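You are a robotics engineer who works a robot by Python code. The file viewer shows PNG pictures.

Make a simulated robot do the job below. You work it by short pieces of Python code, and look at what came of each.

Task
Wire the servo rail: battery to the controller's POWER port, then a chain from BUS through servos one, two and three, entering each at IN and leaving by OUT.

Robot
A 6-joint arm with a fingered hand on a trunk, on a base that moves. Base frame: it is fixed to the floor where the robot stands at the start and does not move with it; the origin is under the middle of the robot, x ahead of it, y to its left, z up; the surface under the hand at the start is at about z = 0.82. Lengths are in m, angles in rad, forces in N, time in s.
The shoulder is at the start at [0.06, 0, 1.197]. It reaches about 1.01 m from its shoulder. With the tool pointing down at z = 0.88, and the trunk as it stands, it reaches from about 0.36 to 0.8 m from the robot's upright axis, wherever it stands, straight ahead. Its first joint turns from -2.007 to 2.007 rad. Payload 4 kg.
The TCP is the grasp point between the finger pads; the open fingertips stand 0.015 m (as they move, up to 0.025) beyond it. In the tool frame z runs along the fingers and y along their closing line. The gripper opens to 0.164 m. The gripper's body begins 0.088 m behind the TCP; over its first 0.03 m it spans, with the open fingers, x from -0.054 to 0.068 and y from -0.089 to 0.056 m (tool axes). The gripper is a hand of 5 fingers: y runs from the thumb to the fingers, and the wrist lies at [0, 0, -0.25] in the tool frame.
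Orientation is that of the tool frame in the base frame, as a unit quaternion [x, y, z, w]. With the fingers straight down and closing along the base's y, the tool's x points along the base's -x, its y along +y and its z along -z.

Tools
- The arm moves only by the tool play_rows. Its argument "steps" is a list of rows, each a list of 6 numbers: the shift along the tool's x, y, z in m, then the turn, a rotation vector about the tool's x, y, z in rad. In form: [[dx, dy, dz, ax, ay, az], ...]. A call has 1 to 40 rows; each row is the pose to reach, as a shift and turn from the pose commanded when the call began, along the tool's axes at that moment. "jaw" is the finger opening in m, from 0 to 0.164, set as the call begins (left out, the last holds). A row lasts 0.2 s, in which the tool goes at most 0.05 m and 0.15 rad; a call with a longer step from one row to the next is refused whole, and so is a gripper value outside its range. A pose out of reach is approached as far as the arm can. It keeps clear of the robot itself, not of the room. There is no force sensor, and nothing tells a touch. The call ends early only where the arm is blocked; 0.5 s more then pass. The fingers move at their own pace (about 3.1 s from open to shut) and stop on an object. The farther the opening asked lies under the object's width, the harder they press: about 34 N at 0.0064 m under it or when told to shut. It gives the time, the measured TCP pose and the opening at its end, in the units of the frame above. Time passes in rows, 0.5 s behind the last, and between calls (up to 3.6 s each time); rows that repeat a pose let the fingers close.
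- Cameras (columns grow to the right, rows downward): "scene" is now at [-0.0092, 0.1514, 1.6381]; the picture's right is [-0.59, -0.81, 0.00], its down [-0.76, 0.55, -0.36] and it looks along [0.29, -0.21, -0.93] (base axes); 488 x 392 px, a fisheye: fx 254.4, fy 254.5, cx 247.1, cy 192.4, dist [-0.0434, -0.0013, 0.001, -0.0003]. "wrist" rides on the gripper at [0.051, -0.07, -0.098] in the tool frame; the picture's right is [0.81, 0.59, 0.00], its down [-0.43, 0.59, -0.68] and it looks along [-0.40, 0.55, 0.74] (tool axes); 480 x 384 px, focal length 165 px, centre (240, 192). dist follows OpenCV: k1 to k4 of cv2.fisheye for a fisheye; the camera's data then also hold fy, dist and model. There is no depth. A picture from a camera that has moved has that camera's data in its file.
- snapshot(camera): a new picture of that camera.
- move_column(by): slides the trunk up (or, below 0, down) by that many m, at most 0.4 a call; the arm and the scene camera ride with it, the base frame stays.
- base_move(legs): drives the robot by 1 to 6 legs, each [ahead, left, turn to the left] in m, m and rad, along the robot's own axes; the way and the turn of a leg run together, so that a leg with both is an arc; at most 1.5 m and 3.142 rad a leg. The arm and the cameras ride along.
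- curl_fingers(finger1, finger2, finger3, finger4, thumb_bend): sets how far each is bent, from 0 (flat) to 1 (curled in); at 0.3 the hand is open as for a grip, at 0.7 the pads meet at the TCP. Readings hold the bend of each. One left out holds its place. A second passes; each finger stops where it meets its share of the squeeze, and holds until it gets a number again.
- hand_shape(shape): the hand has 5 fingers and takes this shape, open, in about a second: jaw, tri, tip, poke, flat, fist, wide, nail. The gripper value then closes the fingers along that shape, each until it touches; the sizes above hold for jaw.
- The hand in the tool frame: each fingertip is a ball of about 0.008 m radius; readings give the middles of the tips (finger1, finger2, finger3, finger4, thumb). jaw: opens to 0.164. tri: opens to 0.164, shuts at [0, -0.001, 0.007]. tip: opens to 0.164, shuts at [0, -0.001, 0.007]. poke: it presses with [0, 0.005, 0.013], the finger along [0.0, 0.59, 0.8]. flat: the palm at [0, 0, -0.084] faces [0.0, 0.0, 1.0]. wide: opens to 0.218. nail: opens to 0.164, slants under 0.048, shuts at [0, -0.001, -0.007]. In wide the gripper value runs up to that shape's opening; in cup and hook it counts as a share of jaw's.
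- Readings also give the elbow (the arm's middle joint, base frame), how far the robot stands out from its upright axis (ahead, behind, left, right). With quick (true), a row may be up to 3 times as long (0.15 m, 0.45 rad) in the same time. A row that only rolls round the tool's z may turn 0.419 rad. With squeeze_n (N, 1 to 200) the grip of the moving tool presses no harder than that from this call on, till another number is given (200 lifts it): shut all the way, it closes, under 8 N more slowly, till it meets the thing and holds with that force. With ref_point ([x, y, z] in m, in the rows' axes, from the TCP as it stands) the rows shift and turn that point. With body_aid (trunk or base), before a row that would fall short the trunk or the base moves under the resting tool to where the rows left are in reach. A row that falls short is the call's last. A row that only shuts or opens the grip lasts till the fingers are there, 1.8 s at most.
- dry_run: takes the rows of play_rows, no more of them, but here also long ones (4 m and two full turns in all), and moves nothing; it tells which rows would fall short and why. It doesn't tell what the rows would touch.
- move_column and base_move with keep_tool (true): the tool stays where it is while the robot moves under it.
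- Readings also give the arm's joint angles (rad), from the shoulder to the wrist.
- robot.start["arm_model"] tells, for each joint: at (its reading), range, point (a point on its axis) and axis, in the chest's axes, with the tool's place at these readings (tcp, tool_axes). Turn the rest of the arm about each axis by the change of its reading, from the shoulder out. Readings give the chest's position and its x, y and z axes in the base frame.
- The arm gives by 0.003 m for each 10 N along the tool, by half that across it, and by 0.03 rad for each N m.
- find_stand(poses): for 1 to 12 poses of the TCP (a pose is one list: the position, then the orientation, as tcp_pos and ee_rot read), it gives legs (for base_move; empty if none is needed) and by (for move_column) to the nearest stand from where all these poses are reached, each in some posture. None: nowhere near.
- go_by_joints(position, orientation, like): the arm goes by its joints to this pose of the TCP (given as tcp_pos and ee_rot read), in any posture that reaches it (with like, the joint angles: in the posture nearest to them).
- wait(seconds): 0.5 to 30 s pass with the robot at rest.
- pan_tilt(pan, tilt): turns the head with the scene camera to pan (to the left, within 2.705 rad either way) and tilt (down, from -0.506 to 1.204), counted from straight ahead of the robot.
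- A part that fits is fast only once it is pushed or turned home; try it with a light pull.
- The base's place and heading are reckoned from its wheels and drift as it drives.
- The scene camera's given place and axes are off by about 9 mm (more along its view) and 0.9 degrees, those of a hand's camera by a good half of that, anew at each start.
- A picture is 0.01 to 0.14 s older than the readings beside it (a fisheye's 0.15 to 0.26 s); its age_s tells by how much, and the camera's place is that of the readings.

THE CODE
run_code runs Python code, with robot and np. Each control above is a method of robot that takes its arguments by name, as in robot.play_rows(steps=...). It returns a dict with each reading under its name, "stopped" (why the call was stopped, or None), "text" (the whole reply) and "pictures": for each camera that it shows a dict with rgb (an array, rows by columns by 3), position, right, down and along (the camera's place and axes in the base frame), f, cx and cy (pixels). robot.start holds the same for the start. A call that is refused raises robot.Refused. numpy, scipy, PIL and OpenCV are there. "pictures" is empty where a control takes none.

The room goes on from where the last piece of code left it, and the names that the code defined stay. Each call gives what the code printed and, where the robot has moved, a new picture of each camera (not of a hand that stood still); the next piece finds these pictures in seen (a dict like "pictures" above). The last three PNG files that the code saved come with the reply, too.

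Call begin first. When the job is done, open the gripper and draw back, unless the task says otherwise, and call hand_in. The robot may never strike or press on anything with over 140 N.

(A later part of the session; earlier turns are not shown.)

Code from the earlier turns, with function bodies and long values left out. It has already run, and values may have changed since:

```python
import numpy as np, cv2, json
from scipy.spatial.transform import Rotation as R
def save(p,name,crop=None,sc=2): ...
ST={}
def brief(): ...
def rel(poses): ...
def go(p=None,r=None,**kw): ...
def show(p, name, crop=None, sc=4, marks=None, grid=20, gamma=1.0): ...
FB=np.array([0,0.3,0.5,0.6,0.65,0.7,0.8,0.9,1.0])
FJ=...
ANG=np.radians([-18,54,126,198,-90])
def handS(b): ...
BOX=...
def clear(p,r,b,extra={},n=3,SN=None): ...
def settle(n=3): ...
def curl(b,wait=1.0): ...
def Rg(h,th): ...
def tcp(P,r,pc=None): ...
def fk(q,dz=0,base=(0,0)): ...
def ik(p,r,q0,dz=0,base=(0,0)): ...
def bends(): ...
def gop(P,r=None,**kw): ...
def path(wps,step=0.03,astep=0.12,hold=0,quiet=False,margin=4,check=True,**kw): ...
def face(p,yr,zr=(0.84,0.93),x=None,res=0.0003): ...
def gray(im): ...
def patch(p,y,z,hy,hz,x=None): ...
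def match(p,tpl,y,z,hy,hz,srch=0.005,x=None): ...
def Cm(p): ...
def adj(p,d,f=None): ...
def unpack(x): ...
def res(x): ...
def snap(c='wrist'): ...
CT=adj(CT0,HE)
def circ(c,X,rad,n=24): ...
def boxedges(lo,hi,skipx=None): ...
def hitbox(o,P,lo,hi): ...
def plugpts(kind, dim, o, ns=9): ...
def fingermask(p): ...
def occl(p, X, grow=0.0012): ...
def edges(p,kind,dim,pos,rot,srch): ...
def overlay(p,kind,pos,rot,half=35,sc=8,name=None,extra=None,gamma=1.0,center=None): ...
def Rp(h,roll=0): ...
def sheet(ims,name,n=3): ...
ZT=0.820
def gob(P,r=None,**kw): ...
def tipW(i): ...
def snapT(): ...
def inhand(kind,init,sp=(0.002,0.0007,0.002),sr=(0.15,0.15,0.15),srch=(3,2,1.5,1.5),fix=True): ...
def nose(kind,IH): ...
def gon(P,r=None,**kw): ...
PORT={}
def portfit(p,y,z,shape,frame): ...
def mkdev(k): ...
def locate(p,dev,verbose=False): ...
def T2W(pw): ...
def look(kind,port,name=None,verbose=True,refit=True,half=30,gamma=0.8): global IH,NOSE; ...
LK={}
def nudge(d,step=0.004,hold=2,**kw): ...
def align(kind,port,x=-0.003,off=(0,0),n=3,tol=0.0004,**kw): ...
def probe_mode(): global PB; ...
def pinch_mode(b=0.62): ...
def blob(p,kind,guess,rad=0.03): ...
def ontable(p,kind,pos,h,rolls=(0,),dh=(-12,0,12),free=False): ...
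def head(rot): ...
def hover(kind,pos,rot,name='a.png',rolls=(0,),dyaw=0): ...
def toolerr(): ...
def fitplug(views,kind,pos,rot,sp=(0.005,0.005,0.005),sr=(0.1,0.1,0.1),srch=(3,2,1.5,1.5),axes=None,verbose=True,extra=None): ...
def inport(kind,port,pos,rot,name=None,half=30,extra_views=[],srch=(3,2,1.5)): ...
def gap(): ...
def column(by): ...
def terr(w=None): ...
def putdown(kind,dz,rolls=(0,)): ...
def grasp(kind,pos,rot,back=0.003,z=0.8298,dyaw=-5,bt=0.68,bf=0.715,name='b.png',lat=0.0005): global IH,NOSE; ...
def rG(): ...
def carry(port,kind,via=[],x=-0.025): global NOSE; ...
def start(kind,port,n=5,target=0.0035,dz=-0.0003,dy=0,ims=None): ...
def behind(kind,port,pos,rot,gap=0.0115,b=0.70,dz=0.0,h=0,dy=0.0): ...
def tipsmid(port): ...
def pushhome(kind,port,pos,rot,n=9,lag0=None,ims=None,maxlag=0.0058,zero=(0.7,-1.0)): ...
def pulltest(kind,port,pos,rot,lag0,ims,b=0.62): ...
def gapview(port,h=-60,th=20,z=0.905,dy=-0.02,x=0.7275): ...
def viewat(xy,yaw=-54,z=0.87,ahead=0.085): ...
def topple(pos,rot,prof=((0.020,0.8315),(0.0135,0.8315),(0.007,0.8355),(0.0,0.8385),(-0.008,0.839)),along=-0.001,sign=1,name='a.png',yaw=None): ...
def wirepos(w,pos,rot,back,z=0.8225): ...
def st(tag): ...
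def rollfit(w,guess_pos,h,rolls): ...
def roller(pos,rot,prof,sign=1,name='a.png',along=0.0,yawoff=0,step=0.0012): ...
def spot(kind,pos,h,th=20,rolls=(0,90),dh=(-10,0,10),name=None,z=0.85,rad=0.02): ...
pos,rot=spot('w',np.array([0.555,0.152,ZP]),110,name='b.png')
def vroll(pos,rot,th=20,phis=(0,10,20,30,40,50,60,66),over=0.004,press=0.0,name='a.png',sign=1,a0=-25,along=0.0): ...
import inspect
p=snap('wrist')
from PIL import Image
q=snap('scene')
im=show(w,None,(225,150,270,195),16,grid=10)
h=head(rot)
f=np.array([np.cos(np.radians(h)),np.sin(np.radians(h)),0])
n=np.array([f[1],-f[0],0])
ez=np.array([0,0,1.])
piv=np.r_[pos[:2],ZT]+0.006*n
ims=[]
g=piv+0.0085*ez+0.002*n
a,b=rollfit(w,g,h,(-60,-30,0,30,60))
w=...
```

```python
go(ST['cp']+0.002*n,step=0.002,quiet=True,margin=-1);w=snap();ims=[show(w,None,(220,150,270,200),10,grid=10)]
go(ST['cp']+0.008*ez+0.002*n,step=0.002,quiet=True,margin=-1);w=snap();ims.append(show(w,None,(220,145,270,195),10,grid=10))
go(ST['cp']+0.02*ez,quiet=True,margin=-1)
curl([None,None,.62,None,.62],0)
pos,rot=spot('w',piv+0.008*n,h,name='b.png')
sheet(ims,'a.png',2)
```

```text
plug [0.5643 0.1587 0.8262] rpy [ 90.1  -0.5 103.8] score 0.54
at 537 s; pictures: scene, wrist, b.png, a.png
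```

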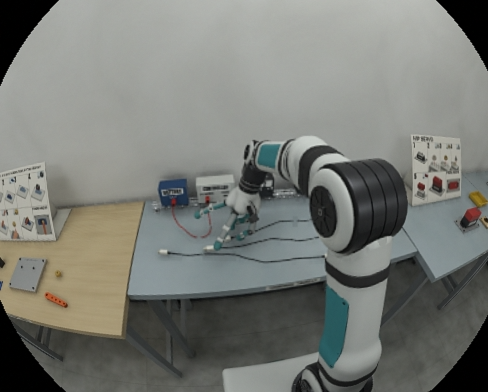

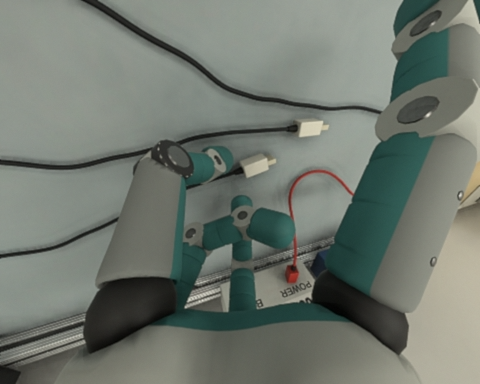

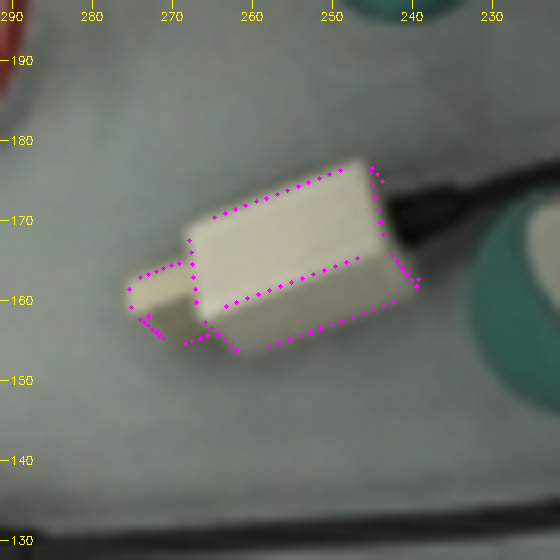

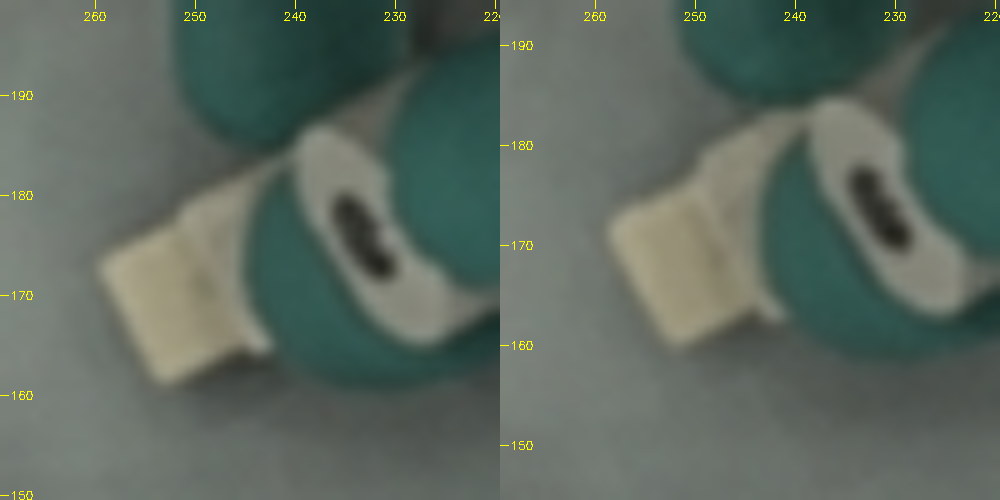

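```python
import time
print(ST['r'].keys())
q0=np.array(ST['r'][[k for k in ST['r'] if 'joint' in k][0]]);print(q0)
for j in robot.start['arm_model']['joints'] if isinstance(robot.start['arm_model'],dict) and 'joints' in robot.start['arm_model'] else []: print(j)
h=head(rot);f=np.array([np.cos(np.radians(h)),np.sin(np.radians(h)),0]);n=np.array([f[1],-f[0],0])
for dz in (-0.275,-0.15,-0.05):
  for a in (-30,0,30,40):
    r=R.from_rotvec(f*np.radians(a))*Rg(h,20);P=np.r_[pos[:2],0.838]
    q,e=ik(tcp(P,r),r,q0,dz);print(dz,a,q.round(2),round(e,4),clear(tcp(P,r),r,[0,0,.695,1,.695]))
print(FB,FJ,ANG)
```

```text
dict_keys(['stopped', 'text', 'time_s', 'tcp_pos', 'ee_rot', 'gripper_width', 'shape', 'bend', 'fingertips', 'joint angles', 'elbow', "joints allow a turn about the tool's z of", 'trunk travel left (down, up)', 'robot x, y, heading', 'stands out', 'chest position', 'chest axes', 'head pan, tilt', 'pictures'])
[-0.099  0.354  0.     1.676  0.361  1.232 -0.723]
-0.275 -30 [-0.12  0.08  0.    2.16  0.82  0.57 -1.16] 0.0 [(np.float64(6.1), 'table', 'f5.2'), (np.float64(129.5), 'ctl', 'f3.0'), (np.float64(137.4), 'rail', 'f3.1')]
-0.275 0 [-0.15  0.35  0.    1.73  0.38  1.13 -0.58] 0.0 [(np.float64(10.8), 'table', 'f3.2'), (np.float64(97.9), 'ctl', 'palm'), (np.float64(107.8), 'rail', 'f3.0')]
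-0.275 30 [-0.17  0.72  0.    1.24  0.31  1.73 -0.33] 0.0 [(np.float64(6.1), 'table', 'f3.2'), (np.float64(6.5), 'wall', 'wrist'), (np.float64(42.4), 'ctl', 'palm')]
-0.275 40 [-0.17  0.85  0.    1.06  0.32  1.92 -0.26] 0.0 [(np.float64(-35.1), 'wall', 'wrist'), (np.float64(4.5), 'table', 'f2.2'), (np.float64(17.3), 'ctl', 'wrist')]
-0.15 -30 [-0.12  0.34  0.    2.22  1.35  0.42 -1.76] 0.0 [(np.float64(6.1), 'table', 'f5.2'), (np.float64(129.5), 'ctl', 'f3.0'), (np.float64(137.4), 'rail', 'f3.1')]
-0.15 0 [-0.15  0.53  0.    1.81  0.45  0.89 -0.71] 0.0 [(np.float64(10.8), 'table', 'f3.2'), (np.float64(97.9), 'ctl', 'palm'), (np.float64(107.8), 'rail', 'f3.0')]
-0.15 30 [-0.17  0.87  0.    1.3   0.31  1.52 -0.4 ] 0.0 [(np.float64(6.1), 'table', 'f3.2'), (np.float64(6.5), 'wall', 'wrist'), (np.float64(42.4), 'ctl', 'palm')]
-0.15 40 [-0.17  1.01  0.    1.11  0.31  1.73 -0.32] 0.0 [(np.float64(-35.1), 'wall', 'wrist'), (np.float64(4.5), 'table', 'f2.2'), (np.float64(17.3), 'ctl', 'wrist')]
-0.05 -30 [-0.12  0.61  0.    2.18  1.87  0.43 -2.32] 0.0 [(np.float64(6.1), 'table', 'f5.2'), (np.float64(129.5), 'ctl', 'f3.0'), (np.float64(137.4), 'rail', 'f3.1')]
-0.05 0 [-0.15  0.72  0.    1.8   0.53  0.73 -0.83] 0.0 [(np.float64(10.8), 'table', 'f3.2'), (np.float64(97.9), 'ctl', 'palm'), (np.float64(107.8), 'rail', 'f3.0')]
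-0.05 30 [-0.17  1.04  0.    1.26  0.32  1.39 -0.44] 0.0 [(np.float64(6.1), 'table', 'f3.2'), (np.float64(6.5), 'wall', 'wrist'), (np.float64(42.4), 'ctl', 'palm')]
-0.05 40 [-0.17  1.19  0.    1.04  0.3   1.62 -0.35] 0.0 [(np.float64(-35.1), 'wall', 'wrist'), (np.float64(4.5), 'table', 'f2.2'), (np.float64(17.3), 'ctl', 'wrist')]
[0.   0.3  0.5  0.6  0.65 0.7  0.8  0.9  1.  ] [[ 0.085  -0.059   0.1052 -0.033   0.1171 -0.0107]
 [ 0.0758 -0.0507  0.0866 -0.0206  0.0898  0.0075]
 [ 0.071  -0.0477  0.0643 -0.0163  0.0494  0.0068]
 [ 0.0604 -0.0443  0.0479 -0.0138  0.0281  0.0065]
 [ 0.0535 -0.0438  0.0387 -0.0143  0.0188  0.0071]
 [ 0.0449 -0.0427  0.0284 -0.0156  0.0086  0.0067]
 [ 0.0416 -0.0435  0.0186 -0.0217 -0.0086 -0.0099]
 [ 0.0388 -0.045   0.0104 -0.0298 -0.0174 -0.027 ]
 [ 0.036  -0.0456  0.0042 -0.0395 -0.021  -0.0467]] [-0.3142  0.9425  2.1991  3.4558 -1.5708]
at 537 s; pictures: none, as the robot has not moved
```

```python
def vroll2(pos,rot,th=20,sign=-1,a0=-22,a1=30,press=0.001,name='a.png',along=0.0,b=0.695,fit=True):
    h=head(rot);f=np.array([np.cos(np.radians(h)),np.sin(np.radians(h)),0]);n=sign*np.array([f[1],-f[0],0]);ez=np.array([0,0,1.])
    curl([None,None,b,None,b],0.5);t=np.array(ST['r']['fingertips']);M=(t[2]+t[4])/2;print('gap',gap())
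    tr_,le=(4,2) if sign>0 else (2,4)
    piv=np.r_[pos[:2],ZT]+0.006*n+along*f;Rf=lambda a:R.from_rotvec(f*np.radians(sign*a))
    def pose(a,u,z,e=np.zeros(3),pt=M):
        r=Rf(a)*Rg(h,th);return tcp(piv+u*n+z*ez-e,r,pt),r
    rep=lambda s:print(s,*[(np.array([n,ez])@(tipW(i)-piv)*1000).round(1) for i in (tr_,le)],'err',(np.array([f,n,ez])@(ST['p']-ST['cp'])*1000).round(1))
    go(*pose(a0,-0.014,0.04),quiet=True);go(*pose(a0,-0.014,0.024),hold=2,quiet=True,step=0.005);e=terr();print('err',e*1000);ims=[]
    pic=lambda:ims.append(show(snap(),None,(215,145,275,205),5,grid=10))
    pic();rep('above')
    rad=0.01885-press
    plan=[(a0,-0.013,0.0172),(a0,-0.010,0.017)]+[(a,rad*np.sin(np.radians(a)),rad*np.cos(np.radians(a))) for a in np.linspace(a0,a1,5)]
    for a,u,z in plan:
        go(*pose(a,u,z,e),step=0.002,astep=0.05,quiet=True,margin=-2);pic();rep(round(a))
    U=np.array([n,ez])@(ST['cp']+e+ST['cR'].apply(t[tr_])-piv)
    go(*pose(a1-15,U[0]+0.002,0.0195-press,e,t[tr_]),step=0.002,astep=0.05,quiet=True,margin=-2);pic();rep('back')
    go(*pose(a1-25,U[0]+0.004,0.0195-press,e,t[tr_]),step=0.002,astep=0.05,quiet=True,margin=-2);pic();rep('back2')
    go(ST['cp']+0.006*ez,step=0.002,quiet=True,margin=-2);pic();rep('up')
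    go(ST['cp']+0.015*ez,quiet=True,margin=-2);pic();sheet(ims,name,4);return piv+0.006*n
nudge([0,0,0.02]);column(0.2)
pos,rot=spot('w',pos,head(rot),rolls=(90,))
g=vroll2(pos,rot)
curl([None,None,.62,None,.62],0)
pos,rot=spot('w',g,head(rot),name='b.png')
```

```text
chest [0.1379, -0.1244, 1.1221] []
t 542.5 p [0.5654 0.1357 0.8796] err [-0.001  -0.0001  0.001 ] rerr [-0.0027 -0.0005  0.0001] w 0.0957 stop None J [-0.103, 0.62, 0.0, 1.782, 0.443, 0.888, -0.885]
plug [0.5636 0.1601 0.8262] rpy [ 90.2  -0.6 104. ] score 0.57
gap 18.9
err [-0.1442  0.4804  1.3991]
above [-23.1  22.6] [-5.1 28.3] err [ 0.9 -0.1  1.5]
-22 [-23.   16.9] [-5.4 24.9] err [-0.7 -0.9  4. ]
-22 [-19.2  16.2] [ 0.8 22.7] err [-1.  -0.2  3.6]
-22 [-14.2  18. ] [ 5.8 20. ] err [-0.6 -2.1  3.5]
-9 [-15.9  10.8] [16.  14.2] err [-0.3  0.9  0.7]
4 [-14.1  11.9] [13.8 14.8] err [-0.2  0.8  0.4]
17 [-12.4  11.1] [13.7 13.5] err [ 0.3 -0.5  1. ]
30 [-8.7 12.9] [17.3  9.3] err [0.4 0.3 0.4]
back [-6.3 10.9] [20.9 13.3] err [-1.1 -0.2  2.2]
back2 [-5.2  8.8] [21.9 16.1] err [-0.2 -1.9  1.8]
up [-1.6 11.7] [23.5 20.5] err [ 0.9 -0.4  0.2]
plug [0.5517 0.1575 0.8261] rpy [ 89.8  -0.7 102.6] score 0.52
at 564 s; pictures: scene, wrist, a.png, b.png
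```

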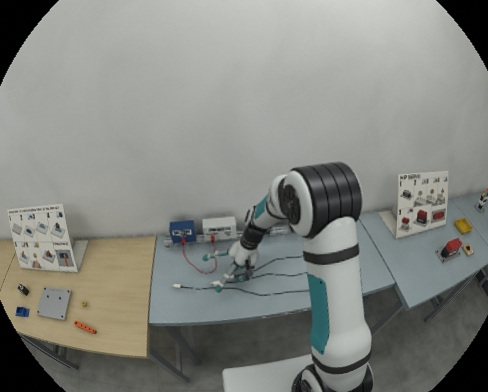

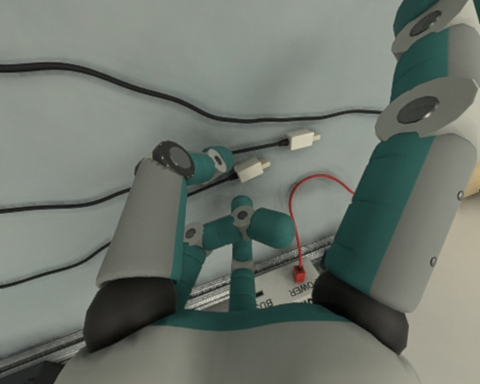

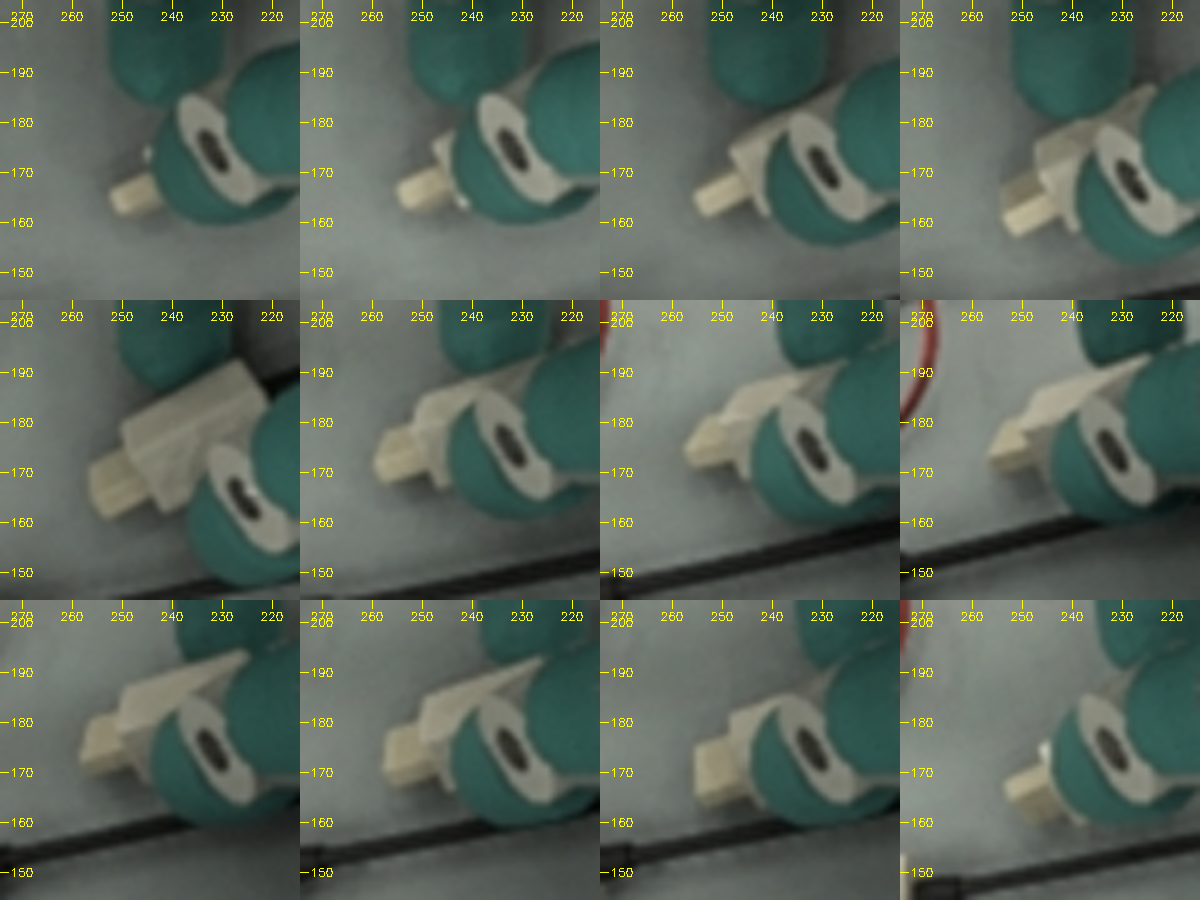

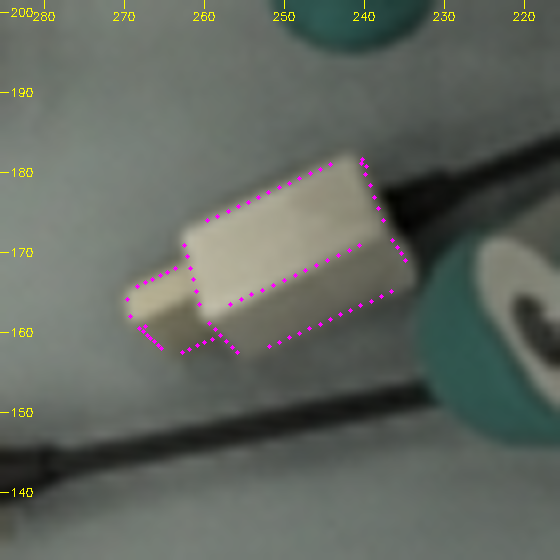

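```python
def vroll3(pos,rot,th=20,sign=-1,a0=-22,a1=30,rad=0.0197,name='a.png',along=0.0,b=0.695):
    h=head(rot);f=np.array([np.cos(np.radians(h)),np.sin(np.radians(h)),0]);n=sign*np.array([f[1],-f[0],0]);ez=np.array([0,0,1.])
    curl([None,None,b,None,b],0.5);t=np.array(ST['r']['fingertips']);M=(t[2]+t[4])/2;print('gap',gap())
    tr_,le=(4,2) if sign>0 else (2,4)
    piv=np.r_[pos[:2],ZT]+0.006*n+along*f;Rf=lambda a:R.from_rotvec(f*np.radians(sign*a))
    def pose(a,u,z,e=np.zeros(3),pt=M):
        r=Rf(a)*Rg(h,th);return tcp(piv+u*n+z*ez-e,r,pt),r
    plan=[(a0,-0.012,rad),(a0,-0.009,rad-0.0007)]+[(a,rad*np.sin(np.radians(a))+0.001+0.002*i/4,rad*np.cos(np.radians(a))) for i,a in enumerate(np.linspace(a0,a1,5))]
    ps=[pose(*x) for x in plan];print(robot.dry_run(steps=rel(ps))['text'][:200],clear(*ps[-1],bends()))
    rep=lambda s:print(s,*[(np.array([n,ez])@(tipW(i)-piv)*1000).round(1) for i in (tr_,le)],gap(),'err',(np.array([f,n,ez])@(ST['p']-ST['cp'])*1000).round(1))
    go(*pose(a0,-0.014,0.04),quiet=True);go(*pose(a0,-0.013,0.026),hold=2,quiet=True,step=0.005);e=terr();print('err',e*1000);ims=[]
    pic=lambda:ims.append(show(snap(),None,(215,145,275,205),5,grid=10))
    pic();rep('above')
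    for a,u,z in plan:
        go(*pose(a,u,z,e),step=0.002,astep=0.05,quiet=True,margin=-2);pic();rep(round(a))
    sheet(ims,name,4);LK['vr']=(piv,f,n,rep);return piv+0.006*n
nudge([0,0,0.01]);column(0.08)
pos,rot=spot('w',pos,head(rot),rolls=(90,))
g=vroll3(pos,rot,sign=1,a1=28)
```

```text
chest [0.1376, -0.1252, 1.2031] []
t 567.9 p [0.5477 0.1411 0.868 ] err [-0.0004  0.0011  0.0014] rerr [ 0.0002 -0.0003  0.0019] w 0.0961 stop None J [-0.113, 0.752, 0.0, 1.859, 0.579, 0.66, -0.932]
plug [0.5519 0.158  0.8262] rpy [ 89.8  -0.8 102.8] score 0.56
gap 21.1
every row is in reach
fingertips at the last pose, as now bent (base frame): [[0.552, 0.255, 0.914], [0.657, 0.318, 0.852], [0.635, 0.206, 0.835], [0.649, 0.219, 0.891], [0.62, 0.197, 0.844]] [(np.float64(4.1), 'table', 'f3.2'), (np.float64(11.3), 'wall', 'wrist'), (np.float64(40.3), 'ctl', 'palm')]
err [-0.8805 -0.31    2.8313]
above [-24.2  24.7] [-4.5 32.4] 21.1 err [-0.  -1.4  2.6]
-22 [-21.1  16.5] [-2.3 24.9] 20.6 err [-0.8 -0.2  3.5]
-22 [-16.4  15.4] [ 5.8 22.9] 23.7 err [-0.3  1.5  3.1]
-22 [-14.   16.6] [ 3.7 22.8] 19.1 err [0.8 0.1 3.4]
-10 [-8.7 19.3] [ 9.6 20.7] 19.0 err [ 0.6 -0.1  2.7]
3 [-3.8 21.2] [14.4 18.5] 19.0 err [ 1.4 -0.1  2.6]
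16 [-0.8 21.2] [17.9 16.4] 19.3 err [ 0.3 -0.4  3.3]
28 [-1.6 21.3] [21.6 11.5] 25.2 err [-0.3 -0.9  2.1]
at 582 s; pictures: scene, wrist, a.png
```

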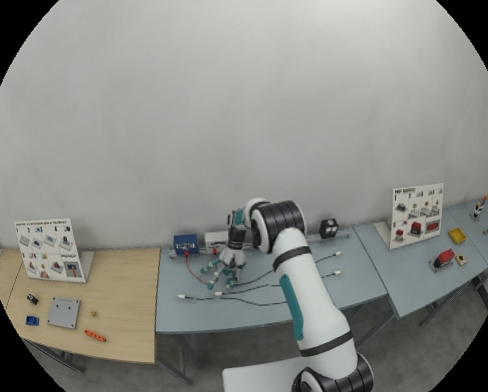

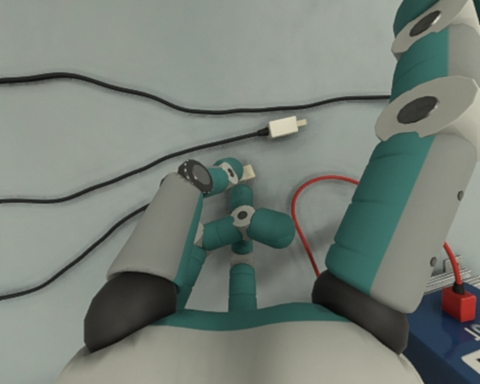

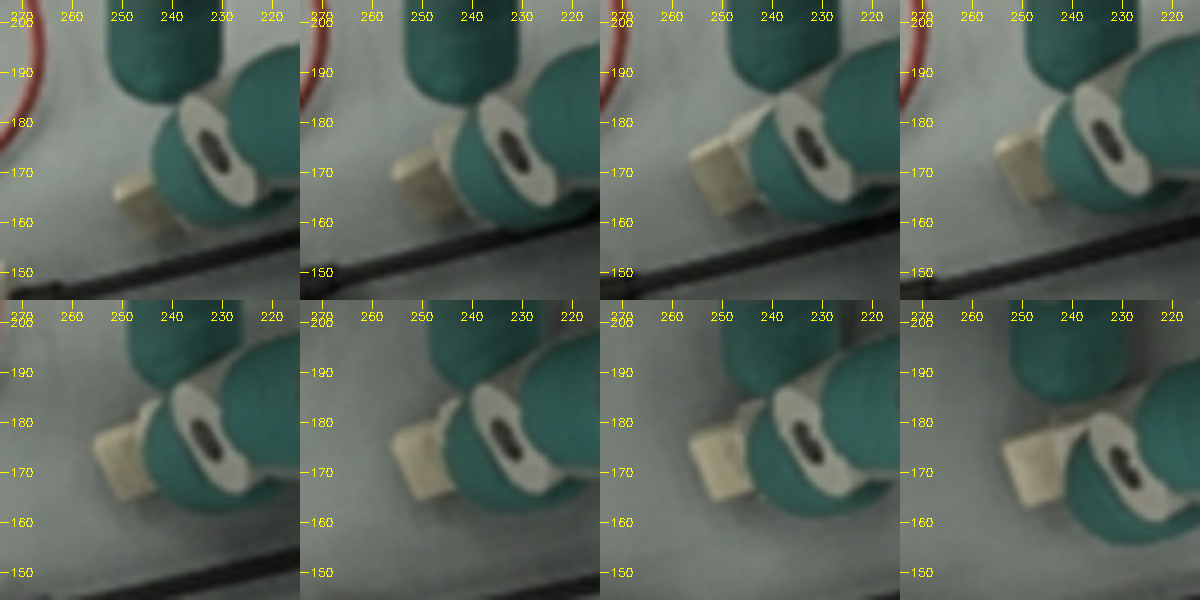

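```python
piv,f,n,rep=LK['vr'];ims=[];pic=lambda:ims.append(show(snap(),None,(215,140,275,200),5,grid=10))
curl([None,None,0.66,None,None],0);pic();rep('f3 open')
for k in range(2):
    go(ST['cp']+0.003*n,step=0.002,quiet=True,margin=-3);pic();rep('fw')
for k in range(3):
    go(ST['cp']+0.003*ez+0.001*n,step=0.002,quiet=True,margin=-3);pic();rep('up')
go(ST['cp']+0.015*ez-0.01*n,quiet=True,margin=-3);pic();sheet(ims,'a.png',4)
curl([None,None,.62,None,.62],0)
pos,rot=spot('w',piv+0.008*n,head(rot),name='b.png')
```

```text
f3 open [ 3.7 21.1] [25.4  9.6] 24.6 err [-0.3 -0.7  2.4]
fw [ 7.6 22. ] [28.2 10.4] 23.8 err [-0.5  0.2  3.3]
fw [ 9.9 22.3] [30.6 10.7] 23.8 err [ 0.  -0.5  3.6]
up [12.7 24.4] [32.9 11.6] 24.0 err [-0.4  0.3  1.8]
up [12.4 27.9] [33.6 16.2] 24.2 err [-0.9 -0.1  3.4]
up [13.5 31.4] [34.6 19.7] 24.2 err [-0.3 -0.   3.9]
plug [0.5603 0.1595 0.826 ] rpy [ 90.3  -0.6 100.8] score 0.53
at 590 s; pictures: scene, wrist, a.png, b.png
```

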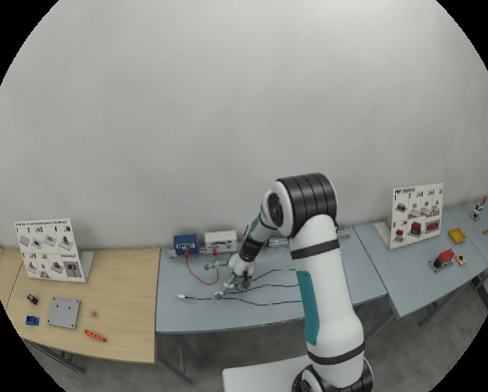

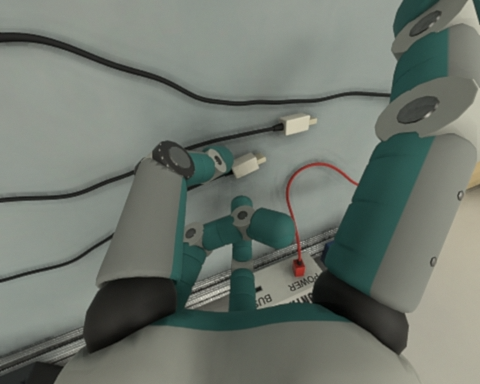

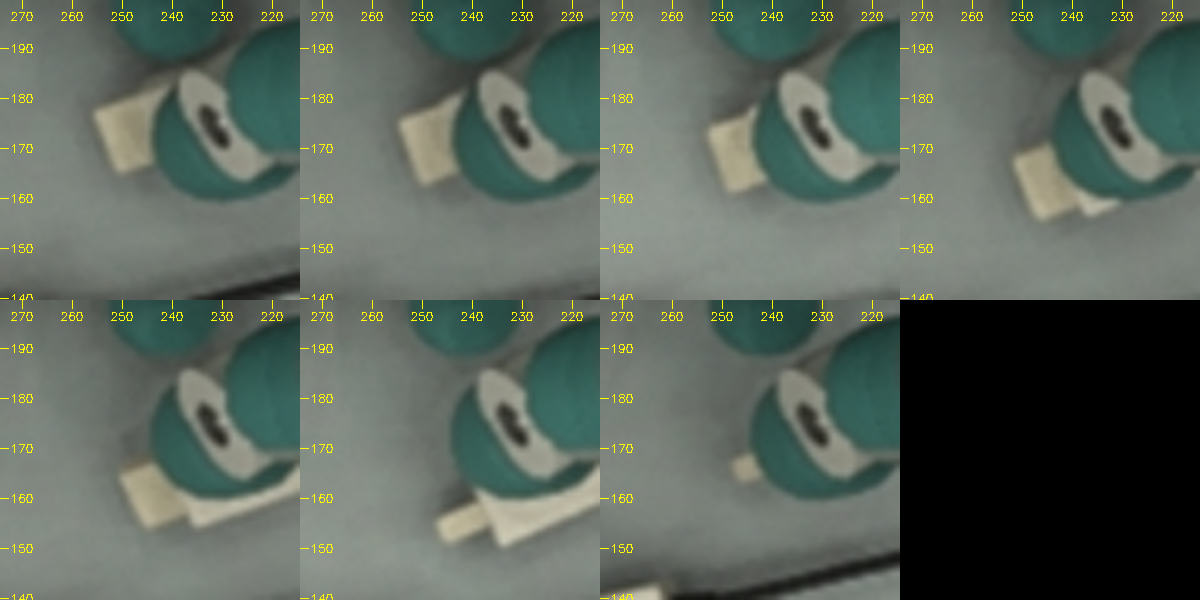

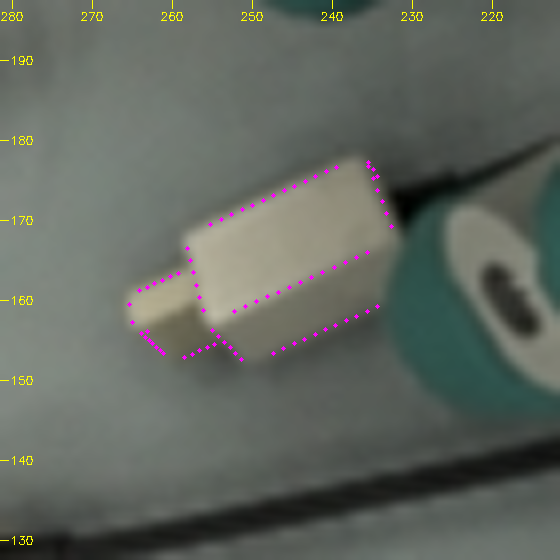

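```python
nudge([0,0,0.06]);brief()
ims=[]
def rep2(s):
    r=ST['r'];print(s,np.round(r['bend'],3));print((np.array(r['fingertips'])*1000).round(1).tolist());ims.append(snap()['rgb'])
curl([None,None,0.4,None,0.4],0.5)
curl([None,1.0,None,None,None],3.0);rep2('f2 tucked')
curl([1.0,None,None,None,None],3.0);rep2('f1 tucked')
curl([None,None,0.55,None,0.74],2.0);rep2('thumb over')
sheet(ims,'a.png',2)
```

```text
t 593.9 p [0.5611 0.1425 0.9214] err [-0.0002 -0.0011  0.0032] rerr [0.0043 0.0003 0.0043] w 0.0961 stop None J [-0.112, 0.661, 0.0, 1.84, 0.527, 0.752, -0.84]
f2 tucked [0.09 0.9  0.4  1.   0.41]
[[108.8, -35.3, -9.3], [-8.1, -12.0, -29.1], [-40.9, 55.6, 5.8], [21.3, 6.6, -53.0], [0.2, -70.6, 5.9]]
f1 tucked [0.81 0.91 0.4  1.   0.41]
[[-4.8, -1.6, -13.3], [-7.8, -12.2, -31.2], [-40.9, 55.6, 5.8], [21.4, 7.9, -54.6], [0.2, -70.6, 5.9]]
thumb over [0.81 0.91 0.55 1.   0.73]
[[-4.8, -1.6, -13.3], [-9.4, -12.2, -30.6], [-23.0, 32.1, 7.0], [21.4, 7.9, -54.6], [-0.2, -2.9, 2.7]]
at 607 s; pictures: scene, wrist, a.png
```

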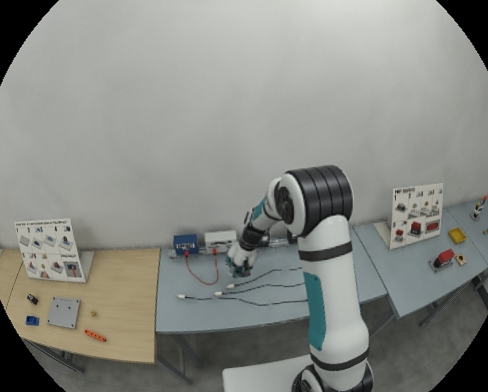

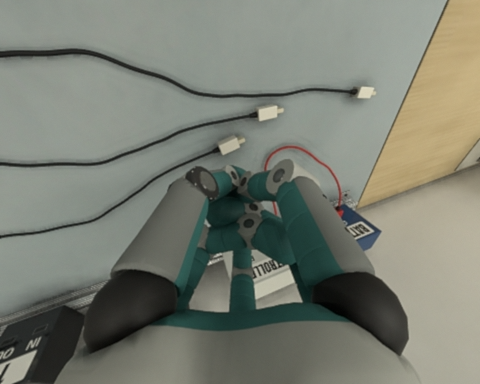

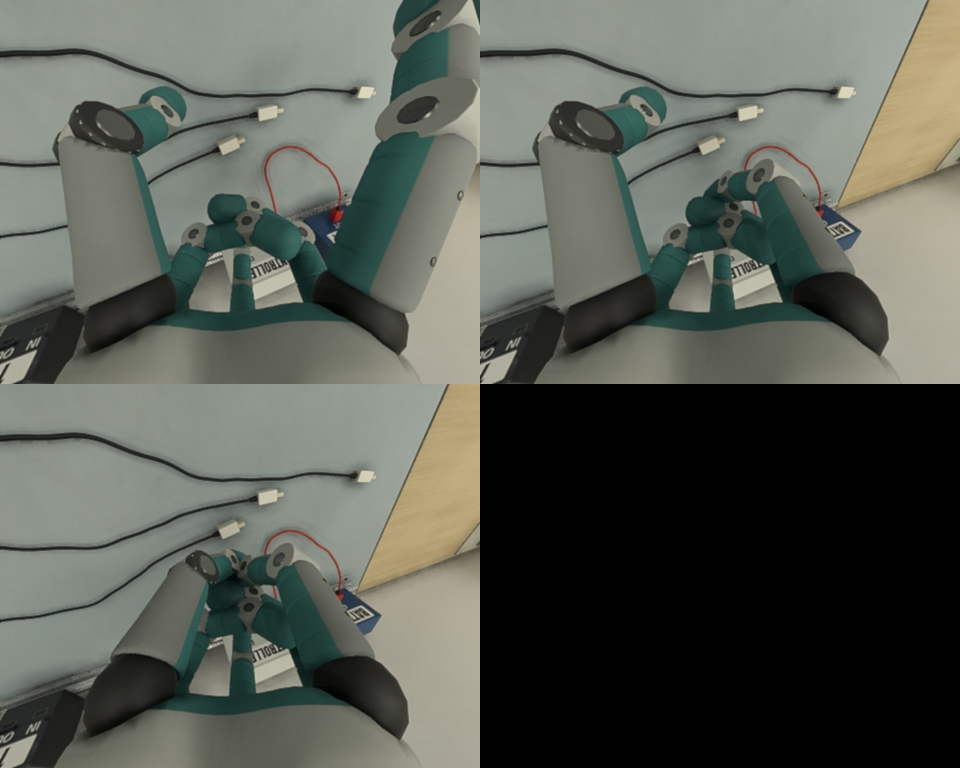

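```python
curl([None,None,None,None,0.6],0.5);curl([0.0,None,None,None,None],2.0)
print(BOX)
def tipT(i,b):
    r_,z_=np.interp(b,FB,FJ[:,4]),np.interp(b,FB,FJ[:,5]);return np.array([r_*np.cos(ANG[i]),r_*np.sin(ANG[i]),z_])
from scipy.optimize import brentq
def gripframe(bt,th,up=4,lo=2,sgn=1,G=0.029):
    U=tipT(up,bt);bf=brentq(lambda b:np.linalg.norm(tipT(lo,b)-U)-G,0.35,0.69);L=tipT(lo,bf)
    p=(L-U)/np.linalg.norm(L-U);d=np.array([0,0,1.])-p[2]*p;d/=np.linalg.norm(d);s=sgn*np.cross(p,d)
    x=np.cos(np.radians(th))*s+np.sin(np.radians(th))*d
    return bf,(U+L)/2,x,p,np.degrees(np.arcsin(p[2]))
for bt in (0.68,0.73,0.755,0.78):
  for th in (35,45,55):
    bf,C,x,p,eps=gripframe(bt,th)
    Rp_=R.from_matrix(np.c_[x,np.cross(-p,x),-p]).inv()   # tool orientation at the port
    P=np.array([0.728-0.020,0.0246,0.866])
    b=[0.09,0.9,bf,1.0,bt]
    c1=clear(P-Rp_.apply(C),Rp_,b,n=3)
    Rk=R.from_euler('x',-90,degrees=True)*Rp_
    c2=clear(np.array([0.5,0,0.8298])-Rk.apply(C),Rk,b,n=1)
    S,N=handS(b);Z=(Rk.apply(S[:,:3]-C))[:,2]+0.0098-S[:,3];m=[i for i in range(len(N)) if N[i] not in('f5.2','f3.2')];i=m[np.argmin(Z[m])]
    print(bt,round(bf,3),'eps',round(eps),'th',th,'x',x.round(2),[(float(a),b_,c) for a,b_,c in c1],'| pick',Rk.apply([0,0,1]).round(2),round(Z[i]*1000,1),N[i])
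```

```text
{'table': ([0.385, -1.5, 0.7], [0.9, 1.5, 0.82]), 'wall': ([0.801, -2, 0], [1.2, 2, 2]), 'rail': ([0.727, -0.42, 0.82], [0.78, 0.42, 0.847]), 'bat': ([0.727, 0.28, 0.84], [0.777, 0.379, 0.923]), 'ctl': ([0.727, 0.112, 0.84], [0.777, 0.247, 0.923]), 's2': ([0.727, -0.025, 0.84], [0.777, 0.043, 0.928]), 's1': ([0.727, -0.186, 0.84], [0.777, -0.118, 0.928]), 's3': ([0.727, -0.346, 0.84], [0.777, -0.277, 0.928])}
0.68 0.655 eps 0 th 35 x [0.77 0.29 0.57] [(-13.3, 'table', 'f3.0'), (6.6, 's2', 'f1.2'), (7.0, 'rail', 'f2.0')] | pick [ 0.57 -0.01 -0.82] 14.1 f5.1
0.68 0.655 eps 0 th 45 x [0.66 0.25 0.71] [(-13.3, 'table', 'f3.0'), (11.0, 's2', 'f3.2'), (11.5, 'rail', 'f3.2')] | pick [ 0.71 -0.01 -0.71] 10.7 f5.1
0.68 0.655 eps 0 th 55 x [0.54 0.2  0.82] [(-13.3, 'table', 'f3.0'), (11.0, 's2', 'f3.2'), (11.5, 'rail', 'f3.2')] | pick [ 0.82 -0.01 -0.57] 2.7 f4.0
0.73 0.613 eps 10 th 35 x [0.75 0.35 0.57] [(-3.7, 'table', 'f3.0'), (8.5, 's2', 'f2.1'), (11.5, 'rail', 'f3.2')] | pick [ 0.57 -0.17 -0.81] 6.5 f5.1
0.73 0.613 eps 10 th 45 x [0.66 0.27 0.7 ] [(-3.7, 'table', 'f3.0'), (11.0, 's2', 'f3.2'), (11.5, 'rail', 'f3.2')] | pick [ 0.7  -0.17 -0.7 ] 3.2 f5.1
0.73 0.613 eps 10 th 55 x [0.56 0.19 0.81] [(-3.7, 'table', 'f3.0'), (11.0, 's2', 'f3.2'), (11.5, 'rail', 'f3.2')] | pick [ 0.81 -0.17 -0.57] -1.0 f4.0
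0.755 0.599 eps 18 th 35 x [0.76 0.35 0.55] [(4.4, 's2', 'f2.0'), (5.0, 'table', 'f3.0'), (11.5, 'rail', 'f3.2')] | pick [ 0.55 -0.31 -0.78] 0.1 f5.1
0.755 0.599 eps 18 th 45 x [0.7  0.25 0.67] [(5.0, 'table', 'f3.0'), (11.0, 's2', 'f3.2'), (11.5, 'rail', 'f3.2')] | pick [ 0.67 -0.31 -0.67] -2.9 f5.1
0.755 0.599 eps 18 th 55 x [0.61 0.14 0.78] [(5.0, 'table', 'f3.0'), (11.0, 's2', 'f3.2'), (11.5, 'rail', 'f3.2')] | pick [ 0.78 -0.31 -0.55] -7.4 f5.0
0.78 0.592 eps 27 th 35 x [0.78 0.37 0.51] [(-0.2, 's2', 'f2.0'), (11.5, 'rail', 'f3.2'), (14.1, 'table', 'f3.1')] | pick [ 0.51 -0.45 -0.73] -7.2 f1.2
0.78 0.592 eps 27 th 45 x [0.74 0.25 0.63] [(8.5, 's2', 'f2.0'), (11.5, 'rail', 'f3.2'), (14.1, 'table', 'f3.1')] | pick [ 0.63 -0.45 -0.63] -12.4 f5.0
0.78 0.592 eps 27 th 55 x [0.67 0.12 0.73] [(11.0, 's2', 'f3.2'), (11.5, 'rail', 'f3.2'), (14.1, 'table', 'f3.1')] | pick [ 0.73 -0.45 -0.51] -18.3 f5.0
at 612 s; pictures: scene, wrist
```

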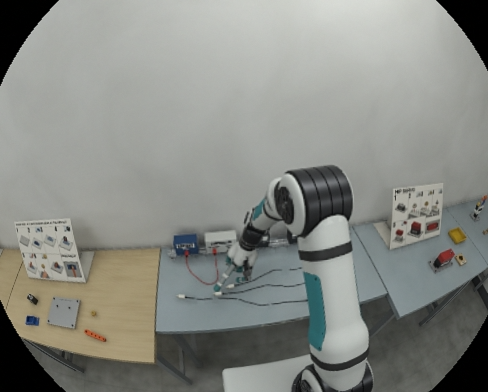

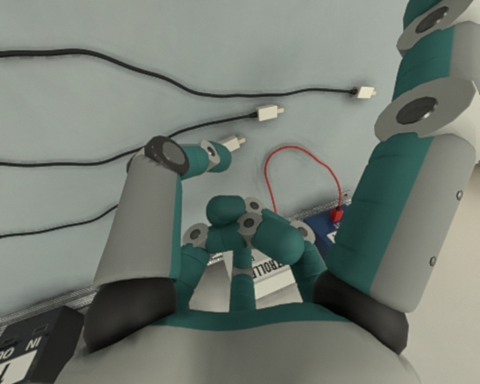

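```python
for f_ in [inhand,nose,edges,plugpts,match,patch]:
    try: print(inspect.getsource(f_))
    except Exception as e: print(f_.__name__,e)
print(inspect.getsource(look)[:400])
def graspR(bt,th,skew,G=0.0295):
    # tool orientation when picking an on-edge plug that points along +x
    bf,C,x,p,eps=gripframe(bt,th,G=G)
    Rk=R.from_matrix(np.c_[x,-p,np.cross(x,-p)]).inv()
    return R.from_euler('z',-skew,degrees=True)*Rk,C,bf,eps
for bt,th,sk in [(0.68,35,25),(0.68,45,20),(0.68,45,25),(0.70,45,20),(0.72,40,20),(0.72,45,15),(0.72,45,20),(0.735,40,15),(0.735,35,15)]:
    Rk,C,bf,eps=graspR(bt,th,sk);b=[0.05,0.9,bf,1.0,bt]
    Rp_=R.from_euler('x',90,degrees=True)*Rk;P=np.array([0.728-0.020,0.0246,0.866])
    c1=clear(P-Rp_.apply(C),Rp_,b,n=3)
    S,N=handS(b);Z=(Rk.apply(S[:,:3]-C))[:,2]+0.0098-S[:,3];m=[i for i in range(len(N)) if N[i] not in('f5.2','f3.2')];i=m[np.argmin(Z[m])]
    print(bt,th,sk,'bf',round(bf,3),'eps',round(eps),'z',Rp_.apply([0,0,1]).round(2),[(float(a),b_,c) for a,b_,c in c1],'| pick',round(Z[i]*1000,1),N[i],'cam dir',(Rp_.apply(CT['position']-C)*1000).round())
Rk,C,bf,eps=graspR(0.72,45,18);Rp_=R.from_euler('x',90,degrees=True)*Rk
for port in ['BUS','2IN','1IN','3IN']:
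  for dz in (-0.4,-0.3,-0.15):
    for q7 in (-0.7,):
        q,e=ik(PORT[port]-[0.02,0,0]-Rp_.apply(C),Rp_,np.array([-0.5,0.4,0,1.7,1.2,1.0,q7]),dz);print(port,dz,q.round(2),round(e,4))
```

```text
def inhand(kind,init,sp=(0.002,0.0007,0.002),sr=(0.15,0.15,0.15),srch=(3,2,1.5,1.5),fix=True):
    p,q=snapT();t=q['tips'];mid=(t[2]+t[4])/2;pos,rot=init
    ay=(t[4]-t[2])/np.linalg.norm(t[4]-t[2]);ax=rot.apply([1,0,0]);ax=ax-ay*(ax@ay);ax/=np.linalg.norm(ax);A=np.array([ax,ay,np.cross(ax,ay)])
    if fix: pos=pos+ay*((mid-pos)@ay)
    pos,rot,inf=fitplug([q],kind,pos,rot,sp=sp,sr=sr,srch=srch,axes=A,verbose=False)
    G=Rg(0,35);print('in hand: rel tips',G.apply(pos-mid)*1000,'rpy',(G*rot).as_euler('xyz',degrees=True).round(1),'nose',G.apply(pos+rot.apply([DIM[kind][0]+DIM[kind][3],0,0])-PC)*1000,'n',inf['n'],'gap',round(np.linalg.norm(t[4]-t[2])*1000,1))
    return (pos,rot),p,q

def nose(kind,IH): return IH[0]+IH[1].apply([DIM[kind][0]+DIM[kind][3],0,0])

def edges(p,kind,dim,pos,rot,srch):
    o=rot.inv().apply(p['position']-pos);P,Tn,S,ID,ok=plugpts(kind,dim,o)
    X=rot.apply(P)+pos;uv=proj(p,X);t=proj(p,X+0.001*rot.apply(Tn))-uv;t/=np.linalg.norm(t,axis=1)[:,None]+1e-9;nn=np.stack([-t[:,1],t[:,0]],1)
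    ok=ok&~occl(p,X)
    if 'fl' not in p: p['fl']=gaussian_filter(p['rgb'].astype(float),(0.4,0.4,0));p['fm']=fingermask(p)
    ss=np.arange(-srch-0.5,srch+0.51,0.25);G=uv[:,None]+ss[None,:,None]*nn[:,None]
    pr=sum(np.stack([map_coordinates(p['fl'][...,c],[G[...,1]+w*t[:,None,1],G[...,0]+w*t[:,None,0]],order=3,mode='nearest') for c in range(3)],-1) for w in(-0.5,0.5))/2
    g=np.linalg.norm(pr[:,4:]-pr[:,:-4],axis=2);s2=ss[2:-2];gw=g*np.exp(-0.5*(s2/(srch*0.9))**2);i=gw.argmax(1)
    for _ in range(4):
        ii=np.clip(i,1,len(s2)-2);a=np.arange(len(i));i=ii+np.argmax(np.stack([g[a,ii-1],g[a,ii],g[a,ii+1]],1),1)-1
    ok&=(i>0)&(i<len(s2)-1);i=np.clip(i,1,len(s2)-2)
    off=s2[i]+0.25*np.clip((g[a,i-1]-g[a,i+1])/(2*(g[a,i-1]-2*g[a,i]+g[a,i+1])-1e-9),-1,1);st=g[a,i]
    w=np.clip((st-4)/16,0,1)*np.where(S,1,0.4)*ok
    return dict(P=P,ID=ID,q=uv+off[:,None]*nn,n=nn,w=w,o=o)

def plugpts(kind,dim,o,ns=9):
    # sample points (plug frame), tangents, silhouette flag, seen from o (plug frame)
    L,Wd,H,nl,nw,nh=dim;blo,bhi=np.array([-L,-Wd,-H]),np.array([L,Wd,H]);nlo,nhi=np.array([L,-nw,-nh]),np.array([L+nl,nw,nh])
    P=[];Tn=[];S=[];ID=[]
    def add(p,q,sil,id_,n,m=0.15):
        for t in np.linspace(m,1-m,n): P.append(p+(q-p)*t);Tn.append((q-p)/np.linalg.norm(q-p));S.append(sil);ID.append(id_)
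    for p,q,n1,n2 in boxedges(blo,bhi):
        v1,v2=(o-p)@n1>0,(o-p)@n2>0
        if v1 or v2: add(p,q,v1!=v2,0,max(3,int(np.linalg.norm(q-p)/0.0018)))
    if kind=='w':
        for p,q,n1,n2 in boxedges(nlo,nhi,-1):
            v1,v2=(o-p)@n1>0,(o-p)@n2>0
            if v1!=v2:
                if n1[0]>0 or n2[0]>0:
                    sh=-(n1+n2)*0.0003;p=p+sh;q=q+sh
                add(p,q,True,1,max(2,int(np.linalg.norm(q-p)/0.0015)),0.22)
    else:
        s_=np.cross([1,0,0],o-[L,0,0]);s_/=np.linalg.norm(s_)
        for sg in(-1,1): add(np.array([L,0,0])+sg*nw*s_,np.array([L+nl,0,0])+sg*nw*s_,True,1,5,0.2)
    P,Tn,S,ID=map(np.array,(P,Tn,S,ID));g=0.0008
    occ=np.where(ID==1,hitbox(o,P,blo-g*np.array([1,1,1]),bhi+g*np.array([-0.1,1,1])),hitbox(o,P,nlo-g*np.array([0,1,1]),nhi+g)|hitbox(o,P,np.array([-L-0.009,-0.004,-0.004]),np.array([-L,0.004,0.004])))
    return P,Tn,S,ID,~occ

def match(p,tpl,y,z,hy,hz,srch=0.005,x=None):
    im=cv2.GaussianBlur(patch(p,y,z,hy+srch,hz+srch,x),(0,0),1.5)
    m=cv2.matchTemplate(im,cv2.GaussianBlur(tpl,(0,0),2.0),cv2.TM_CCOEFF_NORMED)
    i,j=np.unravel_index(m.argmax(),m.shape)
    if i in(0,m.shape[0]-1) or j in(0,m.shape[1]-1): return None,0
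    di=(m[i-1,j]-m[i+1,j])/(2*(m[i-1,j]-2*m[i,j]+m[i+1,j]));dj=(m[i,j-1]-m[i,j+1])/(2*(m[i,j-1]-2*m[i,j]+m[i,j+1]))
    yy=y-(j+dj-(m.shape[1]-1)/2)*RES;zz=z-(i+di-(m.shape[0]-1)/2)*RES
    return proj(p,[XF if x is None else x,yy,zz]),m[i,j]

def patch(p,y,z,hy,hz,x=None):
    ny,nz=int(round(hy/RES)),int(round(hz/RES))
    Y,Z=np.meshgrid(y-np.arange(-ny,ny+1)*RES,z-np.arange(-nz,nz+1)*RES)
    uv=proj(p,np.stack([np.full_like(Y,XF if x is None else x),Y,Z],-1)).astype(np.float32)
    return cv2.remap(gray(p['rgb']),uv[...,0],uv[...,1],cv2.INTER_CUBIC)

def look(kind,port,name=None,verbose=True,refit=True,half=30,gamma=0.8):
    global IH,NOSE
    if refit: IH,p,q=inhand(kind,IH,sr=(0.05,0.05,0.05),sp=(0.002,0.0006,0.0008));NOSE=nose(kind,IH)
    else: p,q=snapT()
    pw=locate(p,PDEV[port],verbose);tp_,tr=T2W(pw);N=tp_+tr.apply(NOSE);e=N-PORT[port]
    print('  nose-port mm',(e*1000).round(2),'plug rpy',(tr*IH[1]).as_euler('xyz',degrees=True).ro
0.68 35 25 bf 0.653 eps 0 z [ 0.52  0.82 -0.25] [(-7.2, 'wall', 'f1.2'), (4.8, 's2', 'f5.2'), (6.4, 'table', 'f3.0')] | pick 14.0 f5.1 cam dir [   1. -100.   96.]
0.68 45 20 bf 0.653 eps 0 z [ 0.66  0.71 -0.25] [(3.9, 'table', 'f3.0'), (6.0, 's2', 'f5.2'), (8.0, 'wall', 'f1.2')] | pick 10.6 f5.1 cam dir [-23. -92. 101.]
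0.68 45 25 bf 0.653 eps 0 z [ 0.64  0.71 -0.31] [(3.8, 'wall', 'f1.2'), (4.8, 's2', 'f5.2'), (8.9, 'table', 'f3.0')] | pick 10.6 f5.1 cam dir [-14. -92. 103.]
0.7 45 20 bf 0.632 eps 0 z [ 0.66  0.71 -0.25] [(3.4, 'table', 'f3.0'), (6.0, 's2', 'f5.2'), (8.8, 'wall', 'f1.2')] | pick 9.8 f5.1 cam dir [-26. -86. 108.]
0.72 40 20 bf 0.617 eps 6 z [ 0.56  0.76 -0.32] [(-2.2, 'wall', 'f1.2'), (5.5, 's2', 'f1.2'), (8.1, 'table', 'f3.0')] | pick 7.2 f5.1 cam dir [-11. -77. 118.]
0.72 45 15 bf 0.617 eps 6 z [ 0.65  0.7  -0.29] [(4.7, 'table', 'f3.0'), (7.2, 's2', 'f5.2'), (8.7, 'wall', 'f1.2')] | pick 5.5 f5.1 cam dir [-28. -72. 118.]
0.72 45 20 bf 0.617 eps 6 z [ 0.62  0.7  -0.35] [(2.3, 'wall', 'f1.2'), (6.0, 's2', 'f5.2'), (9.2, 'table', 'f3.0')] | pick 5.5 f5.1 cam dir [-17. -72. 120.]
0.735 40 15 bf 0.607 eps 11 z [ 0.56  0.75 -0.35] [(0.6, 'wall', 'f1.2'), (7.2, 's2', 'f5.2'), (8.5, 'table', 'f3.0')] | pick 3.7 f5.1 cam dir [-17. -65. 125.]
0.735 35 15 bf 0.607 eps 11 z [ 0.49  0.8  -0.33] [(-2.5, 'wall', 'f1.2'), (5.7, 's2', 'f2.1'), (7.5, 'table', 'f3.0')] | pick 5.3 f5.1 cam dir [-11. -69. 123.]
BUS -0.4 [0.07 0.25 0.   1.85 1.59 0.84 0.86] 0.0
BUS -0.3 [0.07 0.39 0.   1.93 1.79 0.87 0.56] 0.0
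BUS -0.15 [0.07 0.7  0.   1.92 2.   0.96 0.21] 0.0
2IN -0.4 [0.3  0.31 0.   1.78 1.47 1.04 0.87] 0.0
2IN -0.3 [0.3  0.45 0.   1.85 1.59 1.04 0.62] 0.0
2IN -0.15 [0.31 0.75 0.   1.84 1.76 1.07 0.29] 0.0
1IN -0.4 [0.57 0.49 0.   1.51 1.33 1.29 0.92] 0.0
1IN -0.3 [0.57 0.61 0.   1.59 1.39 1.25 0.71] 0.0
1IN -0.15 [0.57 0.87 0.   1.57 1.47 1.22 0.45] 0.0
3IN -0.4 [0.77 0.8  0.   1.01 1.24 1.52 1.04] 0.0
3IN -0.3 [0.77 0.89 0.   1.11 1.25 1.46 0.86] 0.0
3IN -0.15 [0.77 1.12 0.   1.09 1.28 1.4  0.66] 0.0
at 612 s; pictures: none, as the robot has not moved
```

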